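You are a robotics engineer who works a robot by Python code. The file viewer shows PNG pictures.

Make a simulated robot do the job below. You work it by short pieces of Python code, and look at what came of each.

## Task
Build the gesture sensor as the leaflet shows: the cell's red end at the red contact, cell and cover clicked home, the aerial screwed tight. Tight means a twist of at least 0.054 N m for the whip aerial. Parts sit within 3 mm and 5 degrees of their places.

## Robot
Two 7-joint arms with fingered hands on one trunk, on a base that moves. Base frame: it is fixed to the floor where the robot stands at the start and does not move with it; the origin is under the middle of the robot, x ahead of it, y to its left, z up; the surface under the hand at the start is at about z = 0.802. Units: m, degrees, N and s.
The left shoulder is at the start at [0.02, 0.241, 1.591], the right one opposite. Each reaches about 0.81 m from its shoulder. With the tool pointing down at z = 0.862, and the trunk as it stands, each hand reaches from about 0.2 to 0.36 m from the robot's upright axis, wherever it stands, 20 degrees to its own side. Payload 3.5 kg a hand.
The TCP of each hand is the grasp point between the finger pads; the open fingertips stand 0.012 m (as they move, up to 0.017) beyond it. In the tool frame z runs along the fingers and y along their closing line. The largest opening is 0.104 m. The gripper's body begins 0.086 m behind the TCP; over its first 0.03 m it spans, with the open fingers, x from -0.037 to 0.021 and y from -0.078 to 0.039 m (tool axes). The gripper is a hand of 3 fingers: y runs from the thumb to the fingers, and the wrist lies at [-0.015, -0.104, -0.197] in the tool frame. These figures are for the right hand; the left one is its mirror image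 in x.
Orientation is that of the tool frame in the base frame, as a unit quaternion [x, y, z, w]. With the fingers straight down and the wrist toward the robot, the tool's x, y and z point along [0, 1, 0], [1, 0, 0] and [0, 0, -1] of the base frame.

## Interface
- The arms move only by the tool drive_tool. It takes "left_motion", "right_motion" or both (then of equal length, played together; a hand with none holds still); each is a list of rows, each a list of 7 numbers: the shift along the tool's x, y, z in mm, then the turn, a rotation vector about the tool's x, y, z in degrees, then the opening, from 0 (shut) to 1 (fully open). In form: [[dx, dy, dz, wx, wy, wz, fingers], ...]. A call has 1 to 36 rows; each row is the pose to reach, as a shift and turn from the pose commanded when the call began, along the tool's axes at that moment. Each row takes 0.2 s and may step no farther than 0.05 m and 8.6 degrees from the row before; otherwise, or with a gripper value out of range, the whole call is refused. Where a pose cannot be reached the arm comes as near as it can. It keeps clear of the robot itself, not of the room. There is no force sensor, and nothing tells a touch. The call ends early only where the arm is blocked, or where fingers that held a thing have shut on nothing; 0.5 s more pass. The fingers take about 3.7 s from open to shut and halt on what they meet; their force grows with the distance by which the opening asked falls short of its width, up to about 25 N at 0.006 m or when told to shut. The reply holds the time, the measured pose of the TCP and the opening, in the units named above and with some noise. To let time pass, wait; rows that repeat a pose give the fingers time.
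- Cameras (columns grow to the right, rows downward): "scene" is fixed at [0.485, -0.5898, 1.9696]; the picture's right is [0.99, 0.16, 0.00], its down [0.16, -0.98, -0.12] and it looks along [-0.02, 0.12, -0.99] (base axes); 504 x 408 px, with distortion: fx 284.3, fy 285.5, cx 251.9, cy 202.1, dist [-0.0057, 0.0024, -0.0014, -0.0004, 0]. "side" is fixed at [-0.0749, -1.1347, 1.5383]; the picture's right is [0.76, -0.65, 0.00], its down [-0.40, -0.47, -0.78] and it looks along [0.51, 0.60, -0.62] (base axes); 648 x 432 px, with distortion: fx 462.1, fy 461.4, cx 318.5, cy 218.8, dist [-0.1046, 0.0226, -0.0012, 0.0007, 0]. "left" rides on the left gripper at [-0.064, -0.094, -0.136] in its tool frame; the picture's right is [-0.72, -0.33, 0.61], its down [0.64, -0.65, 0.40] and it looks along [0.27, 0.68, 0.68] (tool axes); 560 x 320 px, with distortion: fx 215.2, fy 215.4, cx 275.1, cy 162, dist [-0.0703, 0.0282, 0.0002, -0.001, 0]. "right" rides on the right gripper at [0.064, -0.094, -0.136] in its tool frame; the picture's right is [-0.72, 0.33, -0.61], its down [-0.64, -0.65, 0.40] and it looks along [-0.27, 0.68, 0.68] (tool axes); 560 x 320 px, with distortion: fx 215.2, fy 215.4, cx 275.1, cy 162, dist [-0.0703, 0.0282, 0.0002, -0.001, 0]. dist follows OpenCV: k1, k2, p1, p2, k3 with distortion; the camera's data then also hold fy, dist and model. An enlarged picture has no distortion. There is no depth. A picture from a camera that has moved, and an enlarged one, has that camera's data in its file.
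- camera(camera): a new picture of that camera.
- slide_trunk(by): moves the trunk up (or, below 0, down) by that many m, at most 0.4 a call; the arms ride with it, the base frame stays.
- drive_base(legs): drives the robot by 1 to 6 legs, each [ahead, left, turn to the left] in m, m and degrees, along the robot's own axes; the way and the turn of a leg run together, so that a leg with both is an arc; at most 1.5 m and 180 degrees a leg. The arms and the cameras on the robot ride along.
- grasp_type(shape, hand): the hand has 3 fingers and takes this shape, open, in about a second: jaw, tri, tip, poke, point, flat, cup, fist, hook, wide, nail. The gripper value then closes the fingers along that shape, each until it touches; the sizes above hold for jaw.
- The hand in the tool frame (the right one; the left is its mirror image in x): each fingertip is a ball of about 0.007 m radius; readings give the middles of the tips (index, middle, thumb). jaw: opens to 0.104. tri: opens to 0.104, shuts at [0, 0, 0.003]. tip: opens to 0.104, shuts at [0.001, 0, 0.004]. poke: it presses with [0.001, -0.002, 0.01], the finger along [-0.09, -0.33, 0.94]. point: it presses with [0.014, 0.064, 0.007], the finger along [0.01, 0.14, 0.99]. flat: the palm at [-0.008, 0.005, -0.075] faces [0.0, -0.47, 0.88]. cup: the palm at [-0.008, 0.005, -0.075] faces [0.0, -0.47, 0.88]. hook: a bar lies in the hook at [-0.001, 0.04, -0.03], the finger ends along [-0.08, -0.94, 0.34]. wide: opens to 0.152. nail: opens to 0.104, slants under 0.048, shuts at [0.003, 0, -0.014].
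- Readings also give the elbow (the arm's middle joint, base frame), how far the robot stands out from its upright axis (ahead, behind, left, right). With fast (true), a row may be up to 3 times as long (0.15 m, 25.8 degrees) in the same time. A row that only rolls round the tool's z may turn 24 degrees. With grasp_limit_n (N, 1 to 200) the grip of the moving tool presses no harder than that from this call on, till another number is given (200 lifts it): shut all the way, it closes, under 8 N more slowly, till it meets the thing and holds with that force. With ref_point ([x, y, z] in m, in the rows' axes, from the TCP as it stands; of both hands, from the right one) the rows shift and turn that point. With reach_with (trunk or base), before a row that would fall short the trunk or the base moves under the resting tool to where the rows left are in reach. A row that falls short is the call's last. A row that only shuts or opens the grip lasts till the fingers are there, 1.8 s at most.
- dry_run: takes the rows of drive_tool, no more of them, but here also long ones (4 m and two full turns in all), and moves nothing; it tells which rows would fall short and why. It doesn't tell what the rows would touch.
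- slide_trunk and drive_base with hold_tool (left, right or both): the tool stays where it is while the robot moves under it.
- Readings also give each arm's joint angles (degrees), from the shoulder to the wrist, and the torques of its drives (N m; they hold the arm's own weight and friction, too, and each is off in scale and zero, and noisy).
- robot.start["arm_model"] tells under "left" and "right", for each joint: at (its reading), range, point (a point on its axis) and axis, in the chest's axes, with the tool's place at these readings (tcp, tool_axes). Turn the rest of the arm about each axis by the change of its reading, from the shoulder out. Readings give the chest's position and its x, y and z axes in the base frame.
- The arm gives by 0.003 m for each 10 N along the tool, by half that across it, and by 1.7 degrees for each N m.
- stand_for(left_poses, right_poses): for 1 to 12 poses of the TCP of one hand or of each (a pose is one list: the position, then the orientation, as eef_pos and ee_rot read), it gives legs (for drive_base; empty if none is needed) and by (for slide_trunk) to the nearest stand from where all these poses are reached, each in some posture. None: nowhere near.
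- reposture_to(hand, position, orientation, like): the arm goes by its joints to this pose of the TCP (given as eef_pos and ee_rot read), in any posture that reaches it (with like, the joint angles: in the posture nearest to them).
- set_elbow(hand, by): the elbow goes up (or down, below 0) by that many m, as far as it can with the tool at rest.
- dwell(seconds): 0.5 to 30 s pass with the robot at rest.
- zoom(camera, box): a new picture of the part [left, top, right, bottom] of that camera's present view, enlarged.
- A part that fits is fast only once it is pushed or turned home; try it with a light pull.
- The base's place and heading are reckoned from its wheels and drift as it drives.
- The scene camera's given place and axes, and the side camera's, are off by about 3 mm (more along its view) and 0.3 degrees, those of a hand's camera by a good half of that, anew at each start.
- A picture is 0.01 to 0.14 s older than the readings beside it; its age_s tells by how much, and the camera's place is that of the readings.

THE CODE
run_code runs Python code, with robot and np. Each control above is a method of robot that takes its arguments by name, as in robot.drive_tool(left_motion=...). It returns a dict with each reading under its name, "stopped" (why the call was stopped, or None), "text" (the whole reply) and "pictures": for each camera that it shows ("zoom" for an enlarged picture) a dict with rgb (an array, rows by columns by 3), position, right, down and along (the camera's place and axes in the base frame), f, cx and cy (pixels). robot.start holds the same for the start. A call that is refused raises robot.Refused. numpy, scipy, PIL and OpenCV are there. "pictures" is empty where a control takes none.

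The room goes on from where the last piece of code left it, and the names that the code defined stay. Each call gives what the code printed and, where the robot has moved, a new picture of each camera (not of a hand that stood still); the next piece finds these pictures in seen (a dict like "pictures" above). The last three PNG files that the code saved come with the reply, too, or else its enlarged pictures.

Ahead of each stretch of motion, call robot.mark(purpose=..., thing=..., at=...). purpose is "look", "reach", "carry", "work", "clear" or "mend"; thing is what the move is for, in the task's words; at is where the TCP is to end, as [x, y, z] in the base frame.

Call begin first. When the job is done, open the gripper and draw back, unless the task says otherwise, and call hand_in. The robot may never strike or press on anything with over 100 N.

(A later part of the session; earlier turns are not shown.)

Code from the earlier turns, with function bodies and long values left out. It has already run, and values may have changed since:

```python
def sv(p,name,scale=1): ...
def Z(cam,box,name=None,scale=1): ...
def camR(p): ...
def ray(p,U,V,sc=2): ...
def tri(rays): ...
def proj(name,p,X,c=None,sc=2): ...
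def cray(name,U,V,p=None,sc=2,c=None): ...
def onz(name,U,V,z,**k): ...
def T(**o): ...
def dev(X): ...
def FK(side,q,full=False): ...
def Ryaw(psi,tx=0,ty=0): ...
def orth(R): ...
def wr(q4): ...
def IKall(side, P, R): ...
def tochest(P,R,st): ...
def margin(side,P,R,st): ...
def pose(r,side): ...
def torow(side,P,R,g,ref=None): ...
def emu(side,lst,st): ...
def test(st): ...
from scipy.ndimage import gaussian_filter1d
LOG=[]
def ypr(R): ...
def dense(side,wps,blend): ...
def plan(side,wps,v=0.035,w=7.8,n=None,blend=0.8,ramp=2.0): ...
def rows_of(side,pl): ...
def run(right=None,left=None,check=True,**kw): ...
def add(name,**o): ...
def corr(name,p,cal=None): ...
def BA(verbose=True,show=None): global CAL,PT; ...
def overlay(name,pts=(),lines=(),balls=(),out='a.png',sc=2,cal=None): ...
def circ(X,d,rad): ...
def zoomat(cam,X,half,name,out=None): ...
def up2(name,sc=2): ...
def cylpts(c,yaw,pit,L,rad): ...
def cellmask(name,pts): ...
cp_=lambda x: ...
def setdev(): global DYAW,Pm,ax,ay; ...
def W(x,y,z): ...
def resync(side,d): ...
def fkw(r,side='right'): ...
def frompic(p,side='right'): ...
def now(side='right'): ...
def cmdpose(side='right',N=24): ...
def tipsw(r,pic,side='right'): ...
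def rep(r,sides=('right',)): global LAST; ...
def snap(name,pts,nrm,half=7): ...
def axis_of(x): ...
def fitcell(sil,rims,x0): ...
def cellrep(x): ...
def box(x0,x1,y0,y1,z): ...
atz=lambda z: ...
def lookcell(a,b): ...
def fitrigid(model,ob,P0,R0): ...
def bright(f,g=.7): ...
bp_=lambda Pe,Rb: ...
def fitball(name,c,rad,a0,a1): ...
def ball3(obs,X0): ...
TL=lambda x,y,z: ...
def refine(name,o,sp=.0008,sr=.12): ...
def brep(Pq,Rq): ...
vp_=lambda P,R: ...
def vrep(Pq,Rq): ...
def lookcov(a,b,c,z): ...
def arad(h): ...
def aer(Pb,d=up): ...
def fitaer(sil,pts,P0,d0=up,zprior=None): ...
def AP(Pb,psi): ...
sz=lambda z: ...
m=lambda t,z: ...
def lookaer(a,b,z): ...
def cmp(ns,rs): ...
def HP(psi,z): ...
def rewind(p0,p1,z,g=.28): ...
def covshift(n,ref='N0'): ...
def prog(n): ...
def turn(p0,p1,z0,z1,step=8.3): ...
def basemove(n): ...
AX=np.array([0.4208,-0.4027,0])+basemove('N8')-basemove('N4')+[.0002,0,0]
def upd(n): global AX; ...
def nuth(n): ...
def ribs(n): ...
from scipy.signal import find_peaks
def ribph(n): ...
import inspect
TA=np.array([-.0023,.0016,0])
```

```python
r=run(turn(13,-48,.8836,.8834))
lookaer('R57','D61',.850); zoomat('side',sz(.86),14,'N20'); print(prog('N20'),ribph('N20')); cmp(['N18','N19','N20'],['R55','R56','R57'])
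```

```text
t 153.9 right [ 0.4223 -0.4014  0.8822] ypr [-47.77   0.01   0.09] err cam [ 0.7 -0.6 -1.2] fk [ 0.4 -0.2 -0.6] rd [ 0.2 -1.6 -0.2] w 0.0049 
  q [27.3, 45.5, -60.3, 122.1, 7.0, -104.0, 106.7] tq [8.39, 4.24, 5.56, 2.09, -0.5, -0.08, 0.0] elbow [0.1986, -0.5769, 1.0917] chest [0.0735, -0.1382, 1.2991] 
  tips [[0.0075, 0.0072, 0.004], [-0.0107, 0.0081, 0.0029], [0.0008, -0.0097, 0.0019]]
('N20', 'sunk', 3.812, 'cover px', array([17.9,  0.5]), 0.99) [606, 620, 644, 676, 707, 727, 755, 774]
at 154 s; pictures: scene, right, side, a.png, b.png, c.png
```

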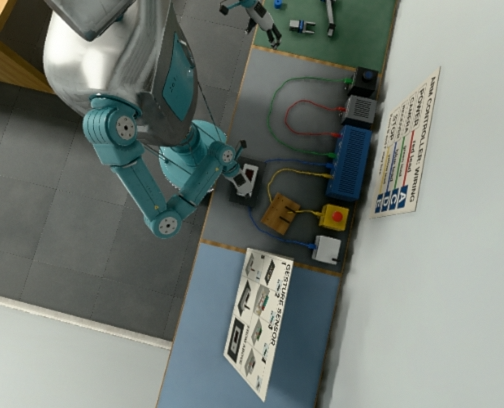

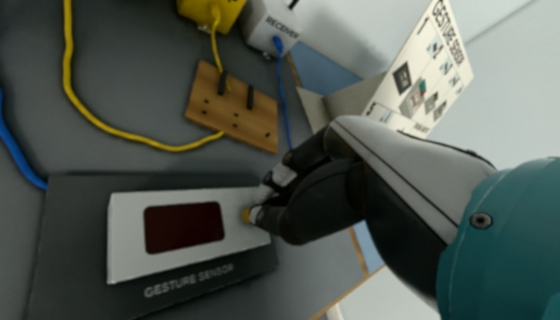

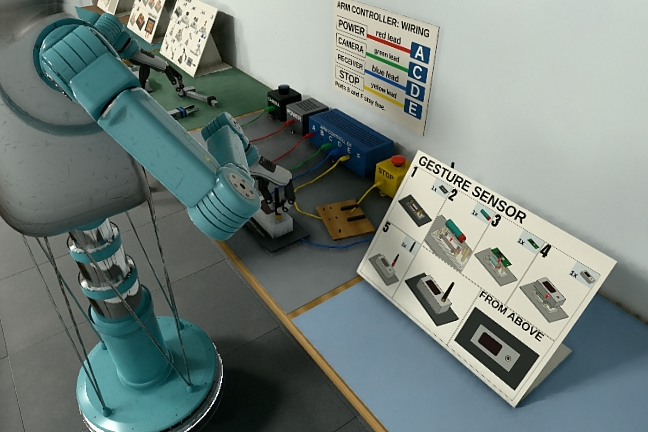

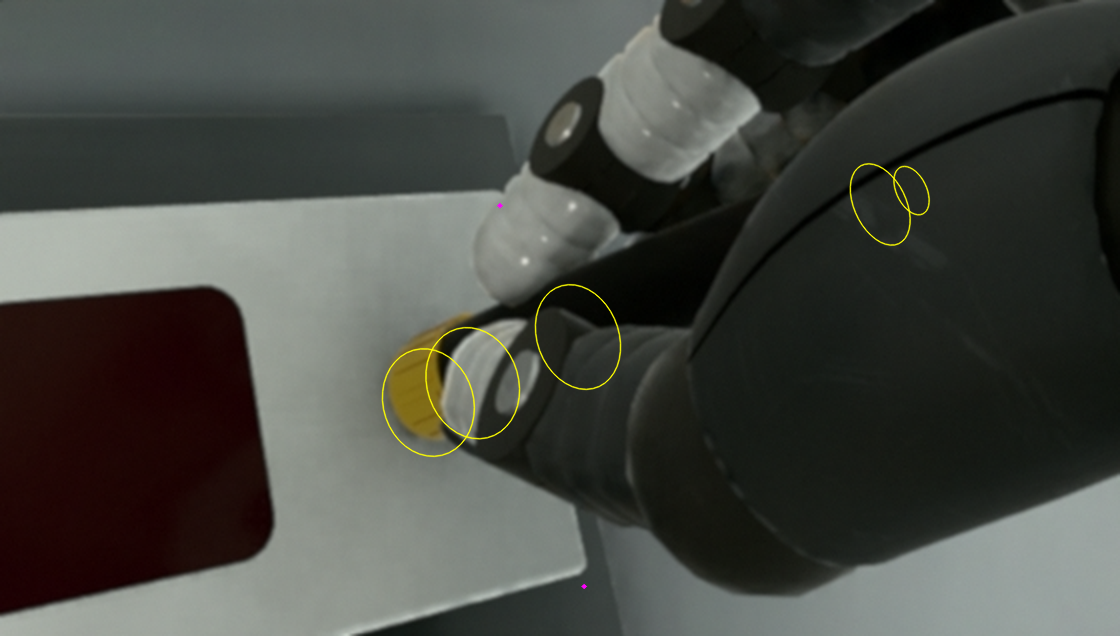

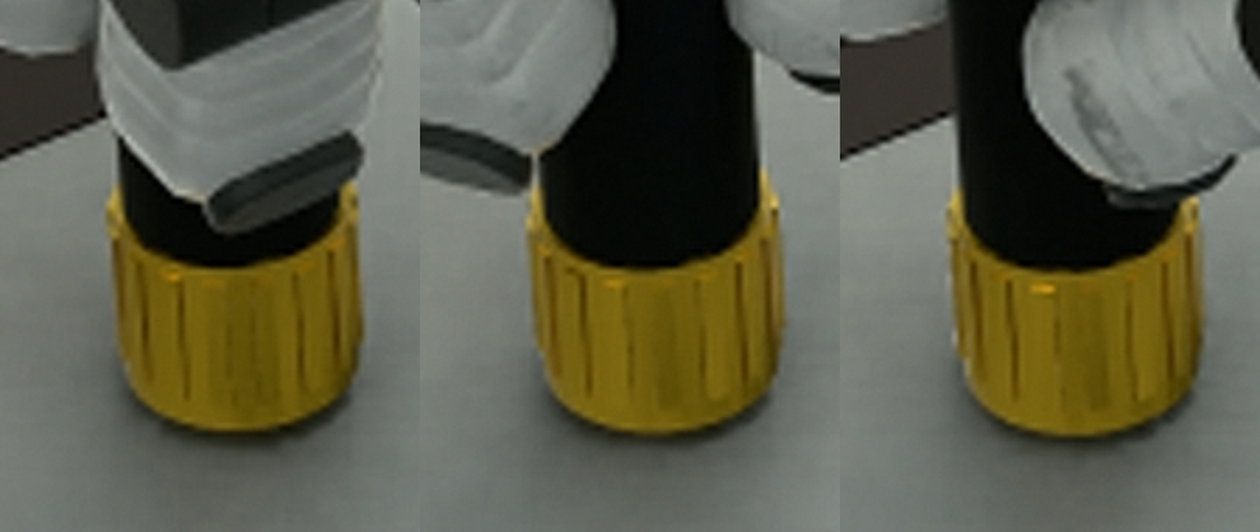

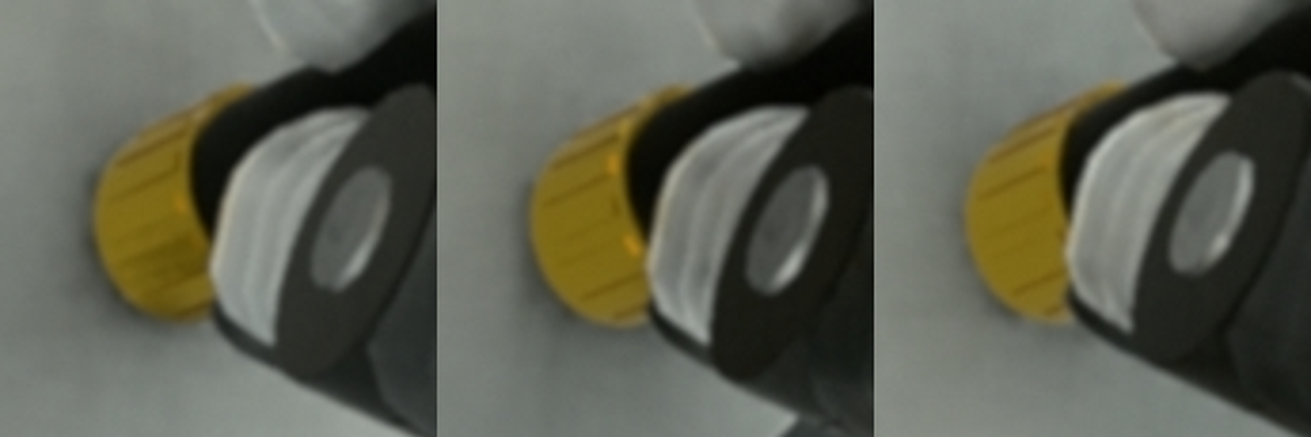

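```python
upd('N20'); TA=np.array([-.0023,.0016,0])
robot.mark(purpose='work',thing='aerial',at=HP(170,.8835)[0].round(4).tolist())
r=run(rewind(-48,170,.8835,g=.25)+[(*HP(170,.8835),0)])
zoomat('right',now()[0],80,'R58'); zoomat('side',sz(.86),14,'N21'); print(prog('N21'),ribph('N21'))
r=run(turn(170,69,.8835,.8832))
lookaer('R59','D62',.850); zoomat('side',sz(.86),14,'N22'); print(prog('N22'),ribph('N22')); cmp(['N20','N21','N22'],['R57','R58','R59'])
```

```text
axis [ 0.4211 -0.4036  0.    ]
t 159.9 right [ 0.4219 -0.4053  0.8828] ypr [170.01   0.16  -0.03] err cam [ 0.4  0.8 -0.7] fk [ 0.4 -0.1  0. ] rd [ 0.1  0.5 -1. ] w 0.0014 
  q [69.1, 41.1, -93.8, 78.3, 102.8, -92.0, -134.1] tq [13.15, 2.45, 5.96, 0.29, 0.42, -0.61, 0.0] elbow [0.3185, -0.5528, 1.1955] chest [0.073, -0.139, 1.3016] 
  tips [[0.0065, 0.0093, 0.0052], [-0.0115, 0.0084, 0.0041], [-0.0008, -0.0108, 0.0022]]
('N21', 'sunk', 3.777, 'cover px', array([18. ,  0.6]), 0.99) [607, 620, 644, 676, 707, 727, 756, 774]
t 163.0 right [ 0.4174 -0.4041  0.8816] ypr [69.08  0.02  0.06] err cam [-0.9  0.2 -1.6] fk [-0.5 -0.2  0.2] rd [-1.3 -0.1 -0.1] w 0.0014 
  q [57.9, 69.8, -90.4, 106.6, 96.9, -31.2, -47.9] tq [9.48, 6.43, 8.53, 0.08, -0.01, 1.04, -0.05] elbow [0.1994, -0.655, 1.2224] chest [0.0731, -0.1387, 1.3006] 
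  tips [[0.0065, 0.006, 0.0041], [-0.0114, 0.0089, 0.0032], [0.0019, -0.0093, 0.003]]
('N22', 'sunk', 4.042, 'cover px', array([17.7,  0.2]), 0.99) [598, 608, 623, 648, 681, 712, 732, 758, 776]
at 163 s; pictures: scene, right, side, a.png, b.png, c.png
```

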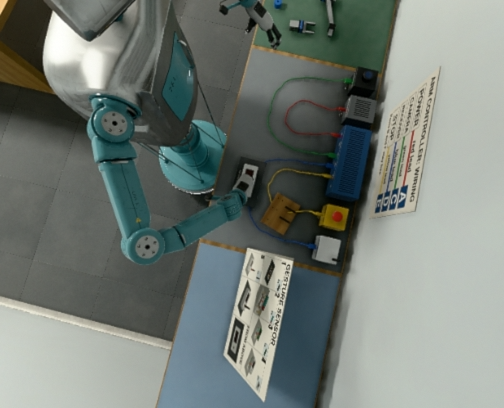

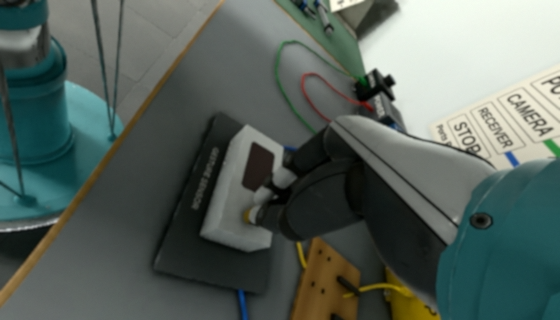

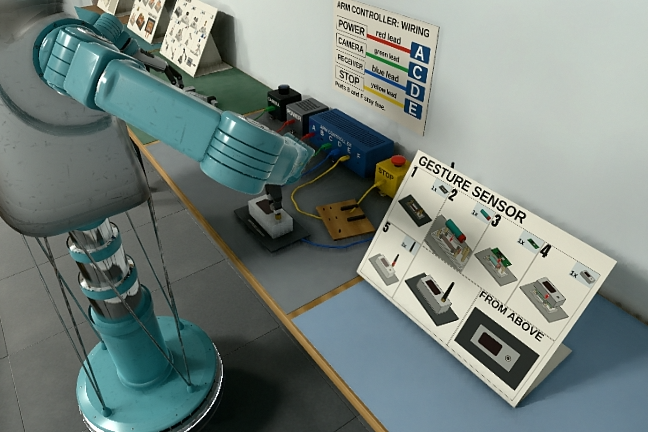

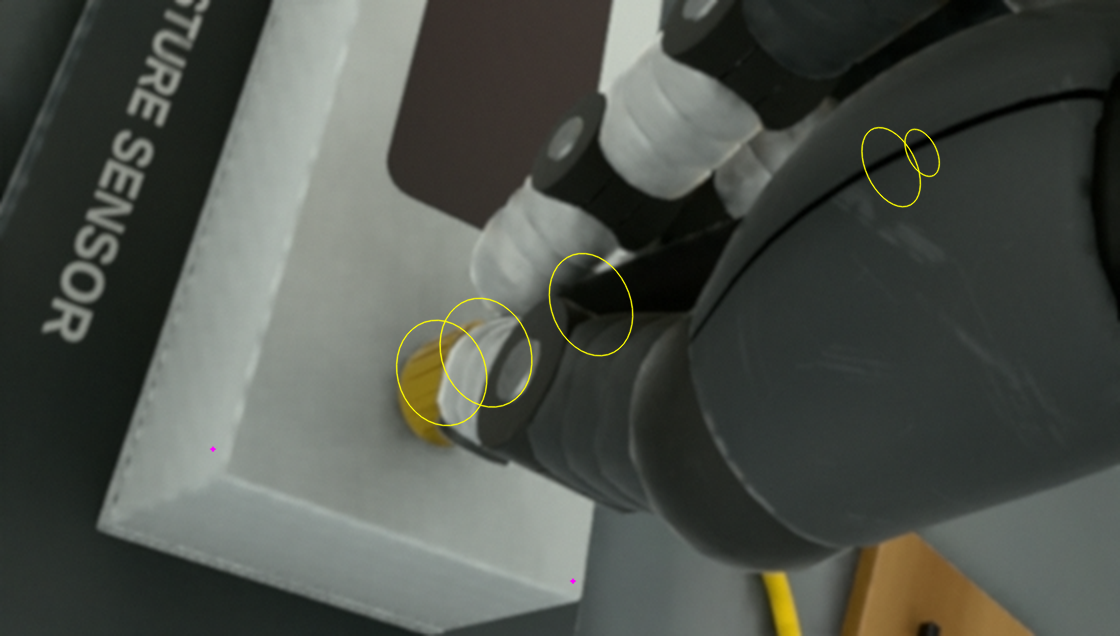

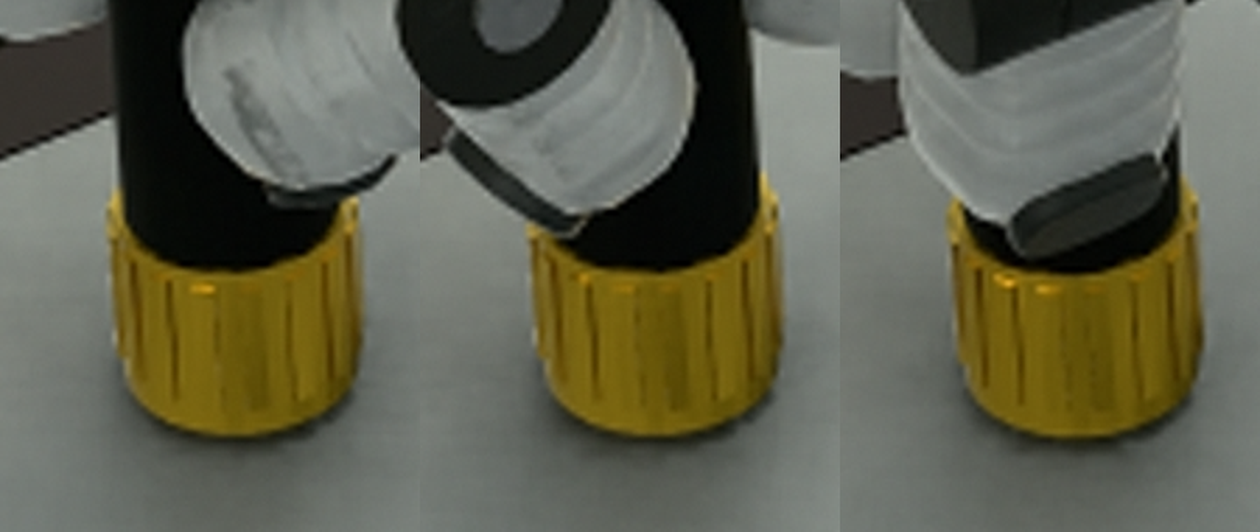

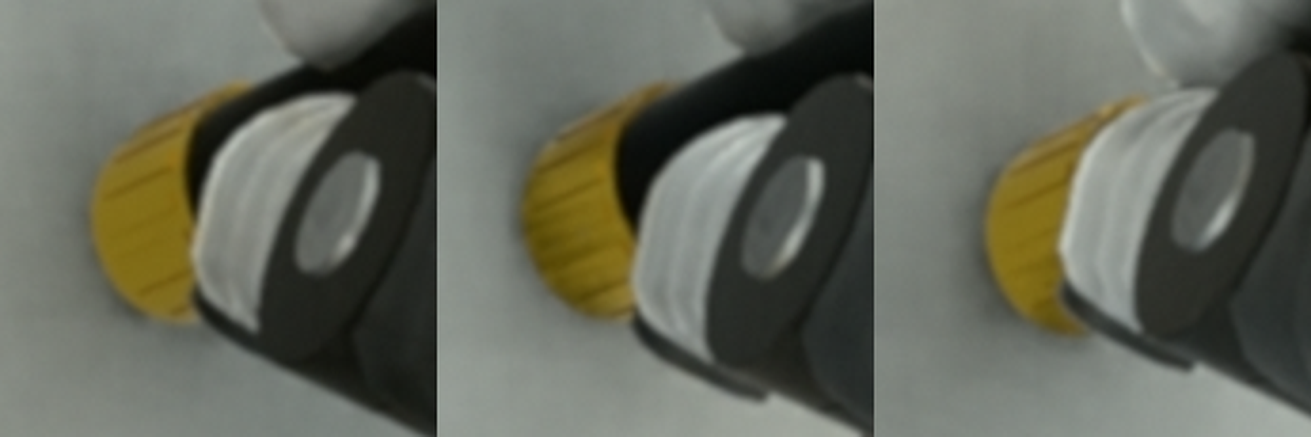

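```python
r=run(turn(69,35,.8832,.8832))
lookaer('R60','D63',.850); zoomat('side',sz(.86),14,'N23'); print(prog('N23'),ribph('N23')); cmp(['N21','N22','N23'],['R58','R59','R60'])
```

```text
t 164.4 right [ 0.4182 -0.3995  0.8823] ypr [35.41 -0.12  0.29] err cam [-0.2  3.1 -0.9] fk [-0.2  2.7 -0.5] rd [-0.6  2.5  0.8] w 0.0 
  q [46.1, 72.2, -83.1, 118.9, 35.3, -30.5, 33.7] tq [8.54, 9.79, 8.79, -0.47, -0.92, -0.57, -0.11] elbow [0.1772, -0.6576, 1.2132] chest [0.0732, -0.1382, 1.3006] 
  tips [[0.0061, 0.0018, 0.0029], [-0.0122, 0.0099, 0.0055], [0.0019, -0.0093, 0.003]]
('N23', 'sunk', 4.051, 'cover px', array([17.7,  0.1]), 0.99) [599, 608, 623, 649, 680, 712, 731, 758, 776]
at 164 s; pictures: scene, right, side, a.png, b.png, c.png
```

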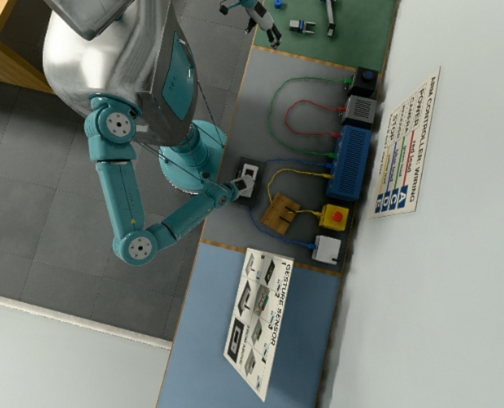

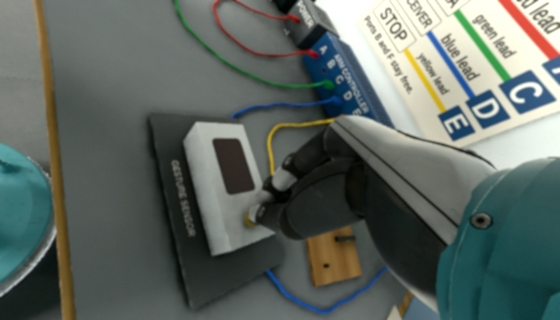

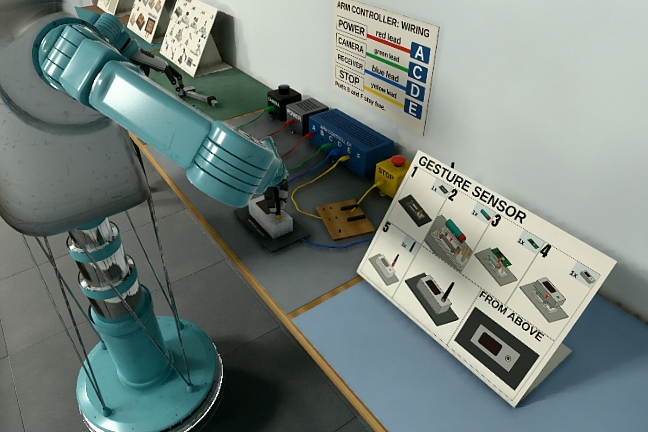

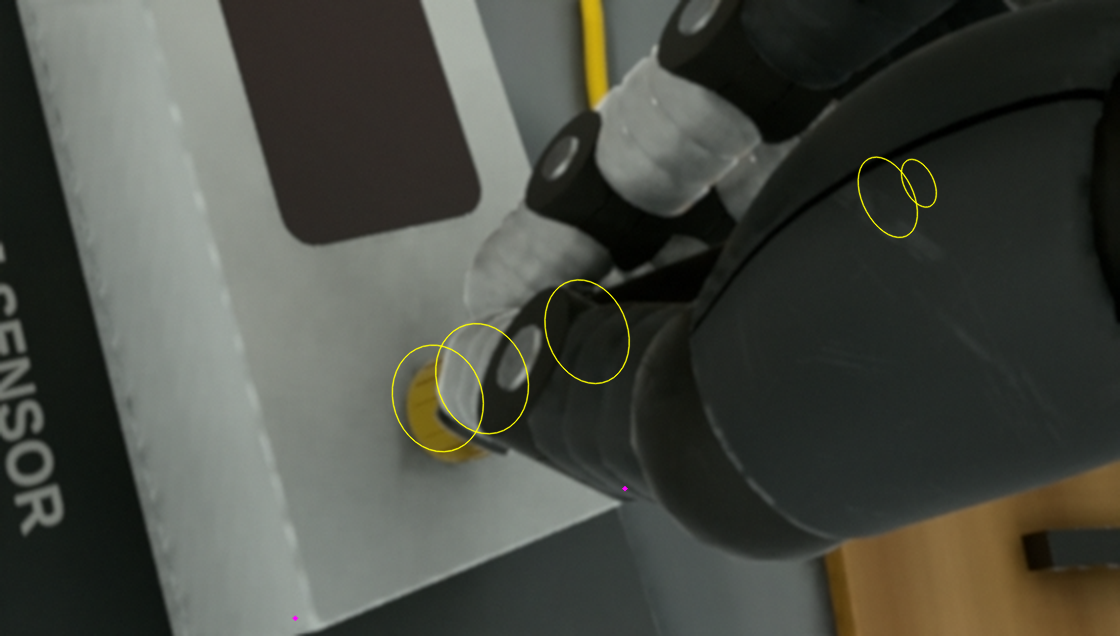

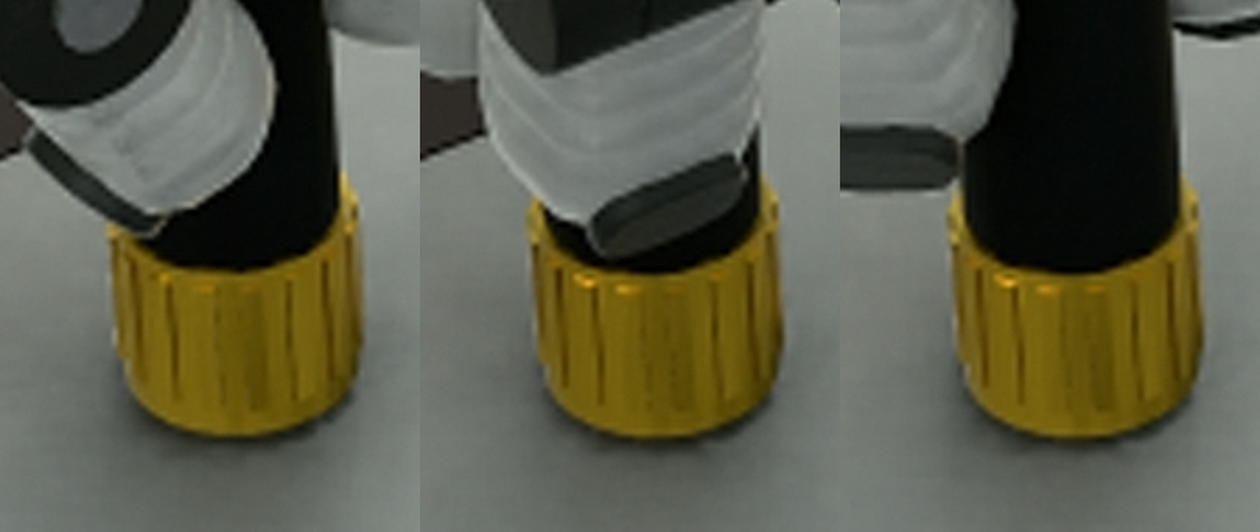

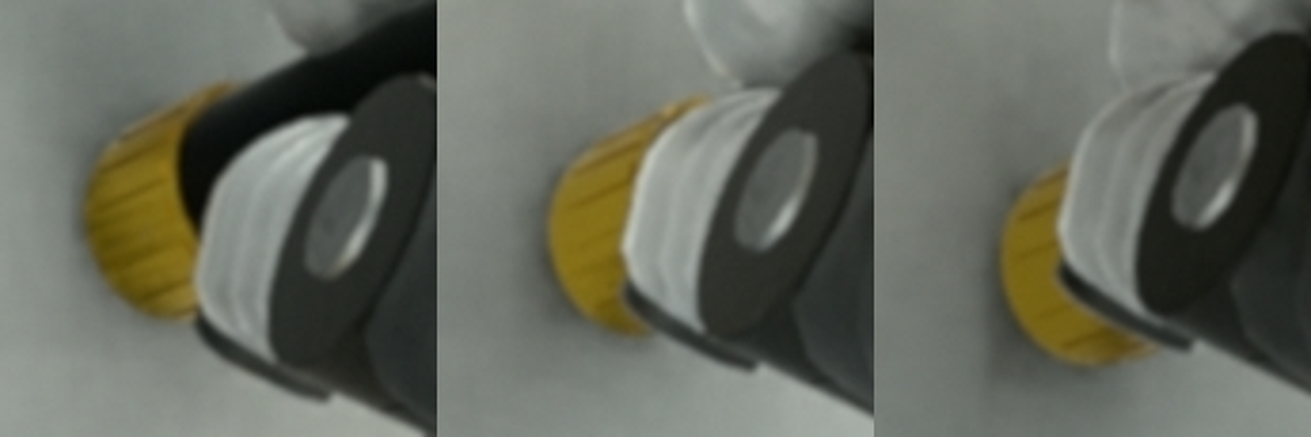

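```python
import types
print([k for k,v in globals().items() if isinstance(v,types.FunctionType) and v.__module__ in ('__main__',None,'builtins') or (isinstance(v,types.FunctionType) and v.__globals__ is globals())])
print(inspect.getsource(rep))
c=robot.camera(camera='right'); print([k for k in c.keys()])
print(robot.start['arm_model']['right'])
print(type(LOG), len(LOG), LOG[-1].keys() if hasattr(LOG[-1],'keys') else type(LOG[-1]))
```

```text
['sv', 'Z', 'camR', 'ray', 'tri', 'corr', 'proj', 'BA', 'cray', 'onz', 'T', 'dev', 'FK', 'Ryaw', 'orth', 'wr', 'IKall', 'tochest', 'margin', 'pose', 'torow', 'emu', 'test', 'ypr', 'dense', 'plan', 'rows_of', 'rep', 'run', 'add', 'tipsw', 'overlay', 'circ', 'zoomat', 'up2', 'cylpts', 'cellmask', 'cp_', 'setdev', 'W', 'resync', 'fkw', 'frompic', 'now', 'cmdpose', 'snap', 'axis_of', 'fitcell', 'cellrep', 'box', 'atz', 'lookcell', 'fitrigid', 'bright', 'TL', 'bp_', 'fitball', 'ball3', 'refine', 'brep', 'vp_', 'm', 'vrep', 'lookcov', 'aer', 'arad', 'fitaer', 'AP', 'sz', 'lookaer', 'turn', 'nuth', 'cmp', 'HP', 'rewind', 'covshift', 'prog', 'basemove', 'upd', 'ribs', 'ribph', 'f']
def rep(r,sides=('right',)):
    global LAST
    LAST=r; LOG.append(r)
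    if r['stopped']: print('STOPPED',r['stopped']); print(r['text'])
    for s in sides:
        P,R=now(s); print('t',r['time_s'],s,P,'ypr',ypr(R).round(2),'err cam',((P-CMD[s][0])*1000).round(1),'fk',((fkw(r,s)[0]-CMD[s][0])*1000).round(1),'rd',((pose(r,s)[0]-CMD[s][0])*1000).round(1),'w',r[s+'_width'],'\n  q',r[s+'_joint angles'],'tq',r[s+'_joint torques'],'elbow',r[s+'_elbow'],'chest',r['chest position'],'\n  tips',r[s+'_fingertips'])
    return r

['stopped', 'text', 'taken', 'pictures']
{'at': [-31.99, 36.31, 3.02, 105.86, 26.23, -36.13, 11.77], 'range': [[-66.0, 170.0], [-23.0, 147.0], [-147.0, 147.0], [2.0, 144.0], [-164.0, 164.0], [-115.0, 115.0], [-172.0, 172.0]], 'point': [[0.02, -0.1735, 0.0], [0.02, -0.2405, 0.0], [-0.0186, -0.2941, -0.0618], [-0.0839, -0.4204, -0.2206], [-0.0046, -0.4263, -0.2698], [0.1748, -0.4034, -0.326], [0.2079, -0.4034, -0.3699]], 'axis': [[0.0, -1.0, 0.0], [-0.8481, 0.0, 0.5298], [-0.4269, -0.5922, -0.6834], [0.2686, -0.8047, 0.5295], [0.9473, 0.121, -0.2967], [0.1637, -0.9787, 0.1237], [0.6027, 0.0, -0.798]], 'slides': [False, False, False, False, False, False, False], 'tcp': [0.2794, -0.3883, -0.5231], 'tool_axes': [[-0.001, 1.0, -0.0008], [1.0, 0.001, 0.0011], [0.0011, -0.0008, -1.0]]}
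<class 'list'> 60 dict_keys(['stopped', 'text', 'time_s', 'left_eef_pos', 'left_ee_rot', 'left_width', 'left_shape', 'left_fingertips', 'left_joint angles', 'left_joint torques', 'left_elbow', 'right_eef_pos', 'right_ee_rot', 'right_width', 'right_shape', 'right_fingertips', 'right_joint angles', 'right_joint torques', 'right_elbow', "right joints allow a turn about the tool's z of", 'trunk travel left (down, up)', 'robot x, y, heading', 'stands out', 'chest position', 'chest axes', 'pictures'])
at 164 s; pictures: none, as the robot has not moved
```

```python
for i,r in enumerate(LOG[-28:]):
    print(len(LOG)-28+i, r['time_s'], ypr(pose(r,'right')[1]).round(0), r['right_joint torques'], r['right_width'], (np.array(r['right_fingertips'])[:,:2]*1000).round(1).tolist())
```

```text
32 75.7 [20. -0.  0.] [10.28, 7.6, 7.66, 0.44, -0.02, 0.53, 0.01] 0.0065 [[6.5, 7.0], [-11.1, 9.4], [0.1, -9.4]]
33 80.7 [172.  -2.  -2.] [13.17, 2.93, 6.71, 0.47, 0.29, -0.69, 0.03] 0.0063 [[6.2, 8.5], [-11.8, 9.2], [0.1, -9.4]]
34 81.5 [172.  -2.   0.] [13.78, 3.33, 6.57, 0.69, 0.34, -0.73, 0.05] 0.0063 [[6.2, 8.5], [-11.8, 9.2], [0.1, -9.4]]
35 82.3 [172.  -2.   0.] [12.92, 2.72, 6.46, 0.33, 0.29, -0.6, -0.01] 0.0062 [[6.2, 8.5], [-11.8, 9.2], [0.1, -9.4]]
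36 83.1 [172.  -2.   0.] [9.23, 2.1, 4.58, 0.86, 0.52, 0.22, -0.05] 0.0063 [[6.1, 7.3], [-11.8, 9.2], [0.1, -9.4]]
37 85.8 [82. -2. -0.] [7.87, 5.22, 5.47, 0.67, 0.09, 0.74, -0.02] 0.0063 [[6.1, 7.3], [-11.8, 9.2], [-2.1, -8.9]]
38 88.9 [-19.  -2.   0.] [4.74, 6.42, 4.33, 1.61, -0.2, 0.37, 0.05] 0.0056 [[5.6, 6.1], [-12.0, 9.9], [-2.1, -8.9]]
39 91.4 [-92.  -2.   0.] [3.81, -1.49, 0.02, 1.07, -0.38, -1.24, -0.07] 0.0046 [[6.6, 3.5], [-9.9, 11.1], [1.5, -8.2]]
40 96.0 [170.   0.  -0.] [13.18, 3.36, 6.38, 0.87, 0.21, -0.69, 0.02] 0.0236 [[5.8, 18.1], [-11.1, 19.4], [-0.3, -18.8]]
41 100.2 [57.  0. -0.] [7.62, 9.38, 8.06, 1.49, 0.03, 0.95, 0.04] 0.004 [[5.6, 7.4], [-10.8, 8.5], [-0.7, -11.5]]
42 103.7 [-62.  -0.  -0.] [5.54, 1.19, 2.41, 2.81, -0.04, -0.06, 0.03] 0.0038 [[5.4, 7.6], [-11.0, 9.0], [0.3, -9.3]]
43 109.7 [170.   0.  -0.] [13.07, 2.65, 6.83, 0.83, 0.5, -0.3, -0.03] 0.0025 [[6.2, 6.9], [-11.0, 9.0], [0.3, -9.3]]
44 112.7 [69.  0.  0.] [8.86, 9.01, 8.66, 1.2, 0.15, 0.85, 0.04] 0.0016 [[6.2, 5.7], [-11.9, 9.3], [0.3, -9.3]]
45 116.5 [-62.  -0.   1.] [5.4, 3.98, 3.17, 1.86, -0.47, -1.29, -0.07] 0.0024 [[5.9, 5.7], [-11.4, 8.0], [0.3, -9.3]]
46 122.5 [170.   0.   0.] [14.76, 2.89, 7.79, 0.55, 0.11, -0.21, 0.02] 0.0076 [[5.0, 6.5], [-11.2, 7.2], [-0.4, -12.0]]
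47 125.4 [69. -0.  0.] [8.45, 9.91, 7.8, 0.38, -0.18, 0.44, -0.01] 0.0069 [[6.0, 5.8], [-9.7, 7.4], [-0.4, -12.0]]
48 128.8 [-55.  -1.   0.] [7.72, 1.57, 3.75, 2.9, 0.02, 0.85, 0.09] 0.0046 [[6.6, 5.7], [-10.6, 7.2], [0.7, -11.7]]
49 134.6 [170.  -0.  -0.] [14.92, 2.63, 8.04, 0.43, 0.09, 0.02, -0.03] 0.0036 [[4.7, 5.9], [-11.2, 5.4], [0.6, -12.0]]
50 137.7 [69. -0. -0.] [8.5, 9.23, 7.68, 0.19, -0.12, 0.39, -0.03] 0.0 [[5.8, 2.8], [-11.4, 6.5], [1.2, -11.6]]
51 139.4 [13. -0.  0.] [6.45, 8.22, 6.63, 1.61, -0.44, 0.11, 0.0] 0.0021 [[6.8, 4.0], [-10.9, 7.9], [0.7, -11.9]]
52 141.5 [-55.   0.   0.] [6.2, 2.89, 4.01, 2.31, -0.06, -0.44, 0.0] 0.002 [[6.8, 4.0], [-12.3, 6.7], [0.7, -11.9]]
53 147.2 [170.   0.  -0.] [13.59, 1.96, 6.9, 0.19, 0.48, -0.56, -0.01] 0.0055 [[6.2, 7.6], [-11.2, 8.9], [0.4, -11.0]]
54 150.2 [69. -0. -0.] [7.75, 6.4, 6.67, 0.68, 0.09, 0.62, 0.0] 0.0049 [[7.5, 7.2], [-11.0, 8.2], [-0.1, -10.0]]
55 152.0 [13. -0. -0.] [6.54, 6.01, 6.77, 2.1, -0.37, 0.77, 0.09] 0.0057 [[7.5, 7.2], [-10.7, 8.1], [-0.1, -10.0]]
56 153.9 [-48.   0.   0.] [8.39, 4.24, 5.56, 2.09, -0.5, -0.08, 0.0] 0.0049 [[7.5, 7.2], [-10.7, 8.1], [0.8, -9.7]]
57 159.9 [170.   0.  -0.] [13.15, 2.45, 5.96, 0.29, 0.42, -0.61, 0.0] 0.0014 [[6.5, 9.3], [-11.5, 8.4], [-0.8, -10.8]]
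58 163.0 [69.  0.  0.] [9.48, 6.43, 8.53, 0.08, -0.01, 1.04, -0.05] 0.0014 [[6.5, 6.0], [-11.4, 8.9], [1.9, -9.3]]
59 164.4 [35. -0.  0.] [8.54, 9.79, 8.79, -0.47, -0.92, -0.57, -0.11] 0.0 [[6.1, 1.8], [-12.2, 9.9], [1.9, -9.3]]
at 164 s; pictures: none, as the robot has not moved
```

```python
zoomat('side',sz(.86),14,'N24')
def yel(n):
    a=up2(n).astype(float); return (a[...,0]-a[...,2])/(a.sum(2)+30)
def botedge(n):
    y=yel(n); out=[]
    for c0 in range(660,750,10):
        p=y[585:630,c0:c0+10].mean(1); hi=p[:8].mean(); lo=p[-6:].mean(); out.append(585+((p-lo)/(hi-lo)).clip(0,1).sum())
    return np.mean(out)
def topedge(n):
    a=up2(n).astype(float)[...,0]; out=[]
    for c0 in range(660,760,10):
        p=a[480:505,c0:c0+10].mean(1); d=np.diff(p); k=d.argmax(); w=d[max(k-4,0):k+5].clip(0); out.append(480+max(k-4,0)+(w*np.arange(len(w))).sum()/w.sum())
    return np.round(out,1)
for k in range(13,25):
    n='N%d'%k; s,q=covshift(n); print(n,round(botedge(n)-s[1],2),round((botedge(n)-s[1])/9.58,3),s.round(2),topedge(n),prog(n)[2])
sv(np.hstack([up2(n)[450:630,600:815] for n in ['N21','N22','N23']]),'b.png',2.2)
```

```text
N13 603.77 63.024 [17.98  0.65] [480.5 481.8 490.1 482.5 482.4 482.2 481.9 480.5 480.5 482.1] 2.604
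N14 605.42 63.196 [17.81 -0.02] [481.8 482.2 485.2 485.6 485.  484.9 483.1 482.1 480.7 482.4] 2.964
N15 605.64 63.219 [17.72  0.15] [482.1 484.6 486.1 486.3 486.3 485.1 483.9 482.4 481.4 480.6] 3.061
N16 606.37 63.295 [17.97  0.54] [483.7 486.4 487.3 489.3 489.1 486.8 485.2 483.3 482.  480.4] 3.219
N17 606.32 63.291 [18.    0.63] [483.5 486.4 487.3 488.9 488.7 486.3 485.1 483.1 482.  480.5] 3.16
N18 607.64 63.428 [17.71  0.49] [486.  489.1 490.5 490.8 490.8 490.4 488.5 485.3 482.9 481.5] 3.52
N19 608.29 63.496 [17.95  0.58] [487.  490.4 490.9 492.5 492.6 491.  490.3 485.6 484.6 481.9] 3.625
N20 609.56 63.628 [17.93  0.52] [489.4 491.1 493.3 493.2 494.1 493.4 491.3 489.8 485.2 482.4] 3.812
N21 609.37 63.609 [17.99  0.61] [490.4 491.2 492.7 492.9 493.9 494.3 491.5 489.7 485.4 482.5] 3.777
N22 611.27 63.807 [17.7   0.15] [490.6 493.4 493.5 495.  495.3 494.9 494.4 490.8 486.9 483.4] 4.042
N23 611.05 63.784 [17.73  0.12] [490.6 492.8 493.5 495.  495.4 495.  494.5 491.  488.5 483.7] 4.051
N24 611.09 63.788 [17.72  0.12] [490.6 492.8 493.5 495.  495.3 495.  494.5 491.  488.5 484. ] 4.053
at 164 s; pictures: b.png
```

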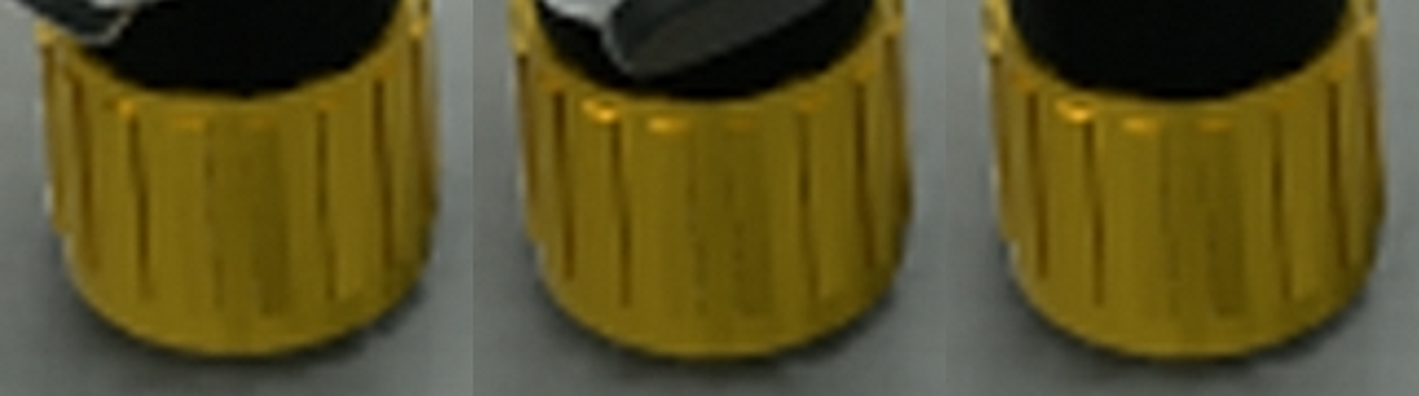

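```python
upd('N24'); TA=np.array([-.0018,.0016,0])
robot.mark(purpose='work',thing='aerial',at=HP(56,.8832)[0].round(4).tolist())
r=run(rewind(35,90,.8832,g=.25)+[(*HP(90,.8832),0)],grasp_limit_n=20)
zoomat('right',now()[0],80,'R61'); zoomat('side',sz(.86),14,'N25'); print(prog('N25'),ribph('N25'))
r=run(turn(90,56,.8832,.8832,step=6))
lookaer('R62','D64',.850); zoomat('side',sz(.86),14,'N26'); print(prog('N26'),ribph('N26')); cmp(['N24','N25','N26'],['R60','R61','R62'])
```

```text
axis [ 0.4211 -0.4035  0.    ]
t 168.6 right [ 0.4208 -0.4027  0.8833] ypr [90.02 -0.19 -0.16] err cam [1.5 2.4 0.1] fk [-0.2 -0.8  1.2] rd [0.3 0.  1.4] w 0.0 
  q [63.8, 64.6, -93.8, 97.6, 113.6, -44.9, -77.6] tq [10.34, 4.01, 8.26, 0.72, 0.53, 0.61, -0.02] elbow [0.2269, -0.6388, 1.2194] chest [0.0728, -0.139, 1.3016] 
  tips [[0.0079, 0.0058, 0.0037], [-0.0119, 0.0063, 0.0038], [0.0003, -0.0109, 0.0031]]
('N25', 'sunk', 4.017, 'cover px', array([17.8,  0.3]), 0.99) [598, 608, 623, 648, 681, 712, 731, 758, 774]
t 170.4 right [ 0.4192 -0.4063  0.8826] ypr [56.04  0.16 -0.07] err cam [ 0.5 -2.4 -0.6] fk [-2.2 -2.9  0.5] rd [-2.1 -2.7 -1. ] w 0.0003 
  q [63.0, 71.8, -99.0, 111.6, 76.6, -23.2, -17.9] tq [10.42, 1.9, 10.12, 1.06, -0.01, 2.21, -0.03] elbow [0.1973, -0.6575, 1.232] chest [0.0722, -0.1395, 1.3013] 
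  tips [[0.0048, 0.0049, 0.0048], [-0.0151, 0.0099, 0.0044], [-0.0027, -0.0026, 0.0007]]
('N26', 'sunk', 4.443, 'cover px', array([ 45.4, -41.3]), 0.97) [610, 626, 651, 684, 700, 734, 760, 777]
at 170 s; pictures: scene, right, side, a.png, b.png, c.png
```

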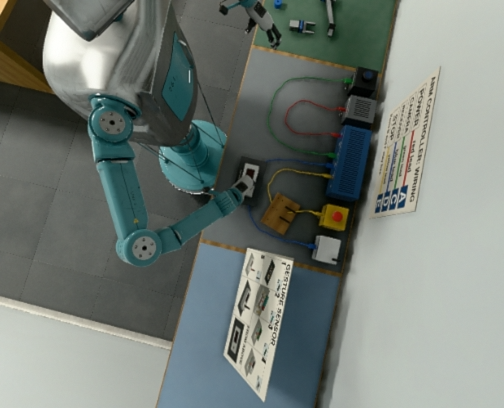

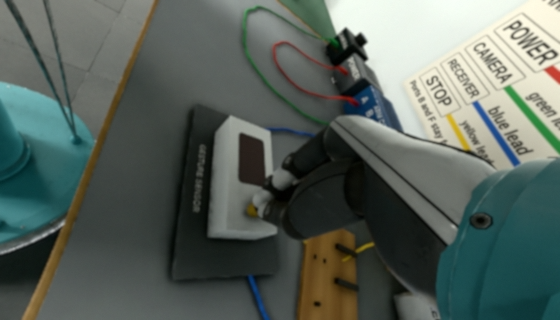

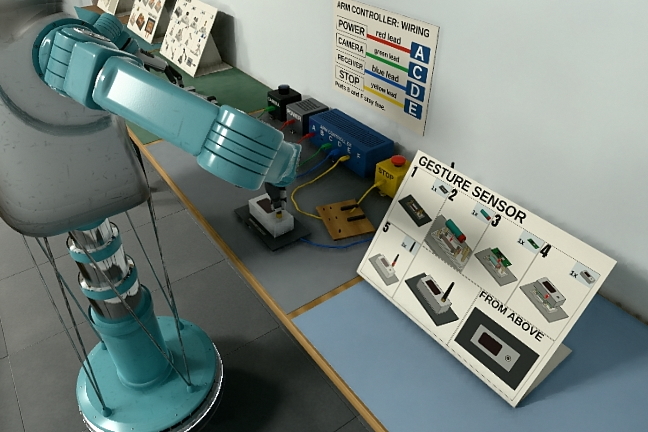

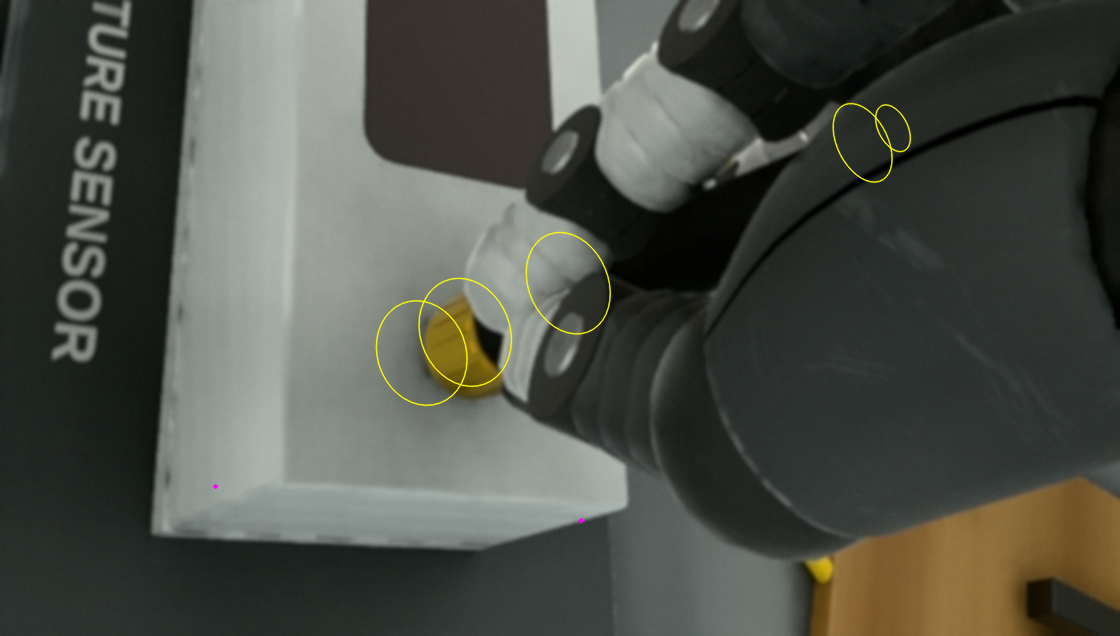

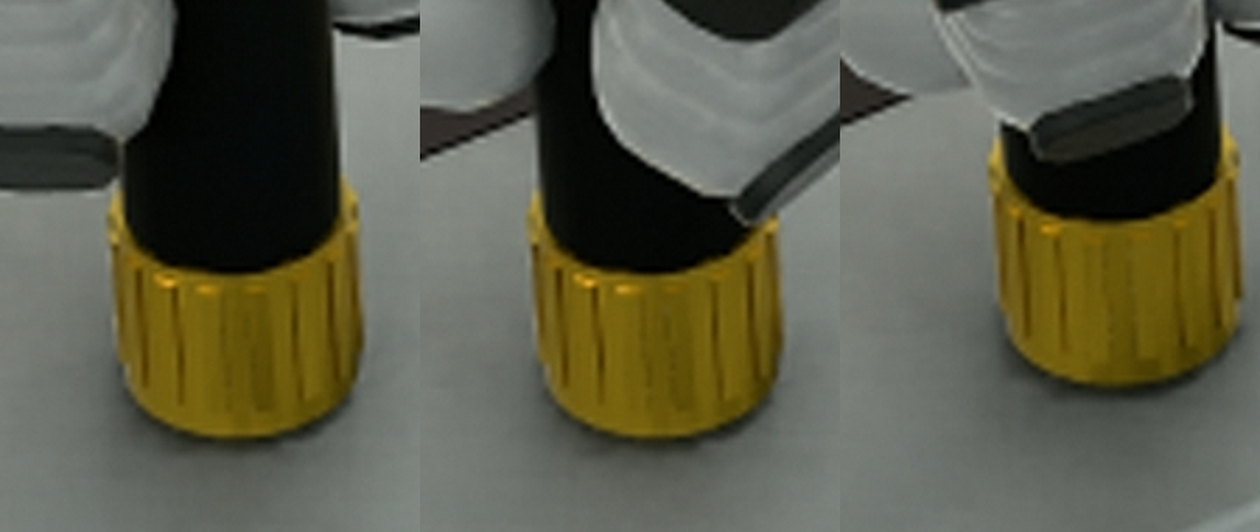

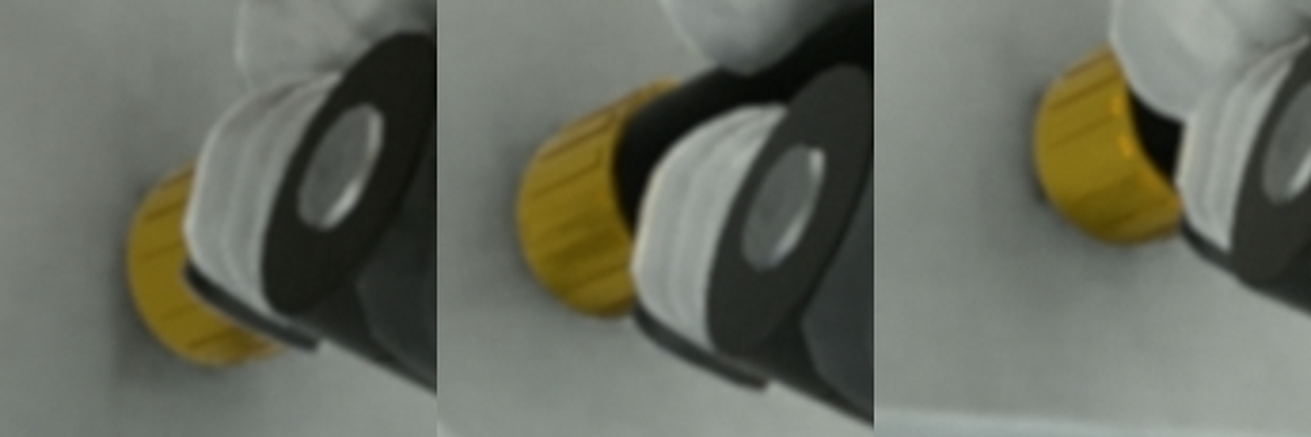

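```python
print(basemove('N26')-basemove('N25'))
zoomat('side',W(0,0,20),50,'S19','a.png')
def nutprof(n,dx,dy):
    im=up2(n).astype(float); return im[520+dy:560+dy,580+dx:800+dx,0].mean(0)
a=nutprof('N25',0,0); b=nutprof('N26',29,-37)
for pr in (a,b):
    d=gaussian_filter1d(pr,5)-gaussian_filter1d(pr,1); print(find_peaks(d,height=2)[0]+580)
sv(np.vstack([up2('N25')[450:630,580:815],up2('N26')[450-37:630-37,580+29:815+29]]),'b.png',2.5)
sv(np.hstack([up2('D63')[:,300:1000],up2('D64')[:,300:1000]]),'c.png',1)
```

```text
[0.0053 0.003  0.    ]
[616 627 643 668 699 716 731 750 776 793]
[617 627 644 670 687 701 717 751 777 794]
at 170 s; pictures: a.png, b.png, c.png
```

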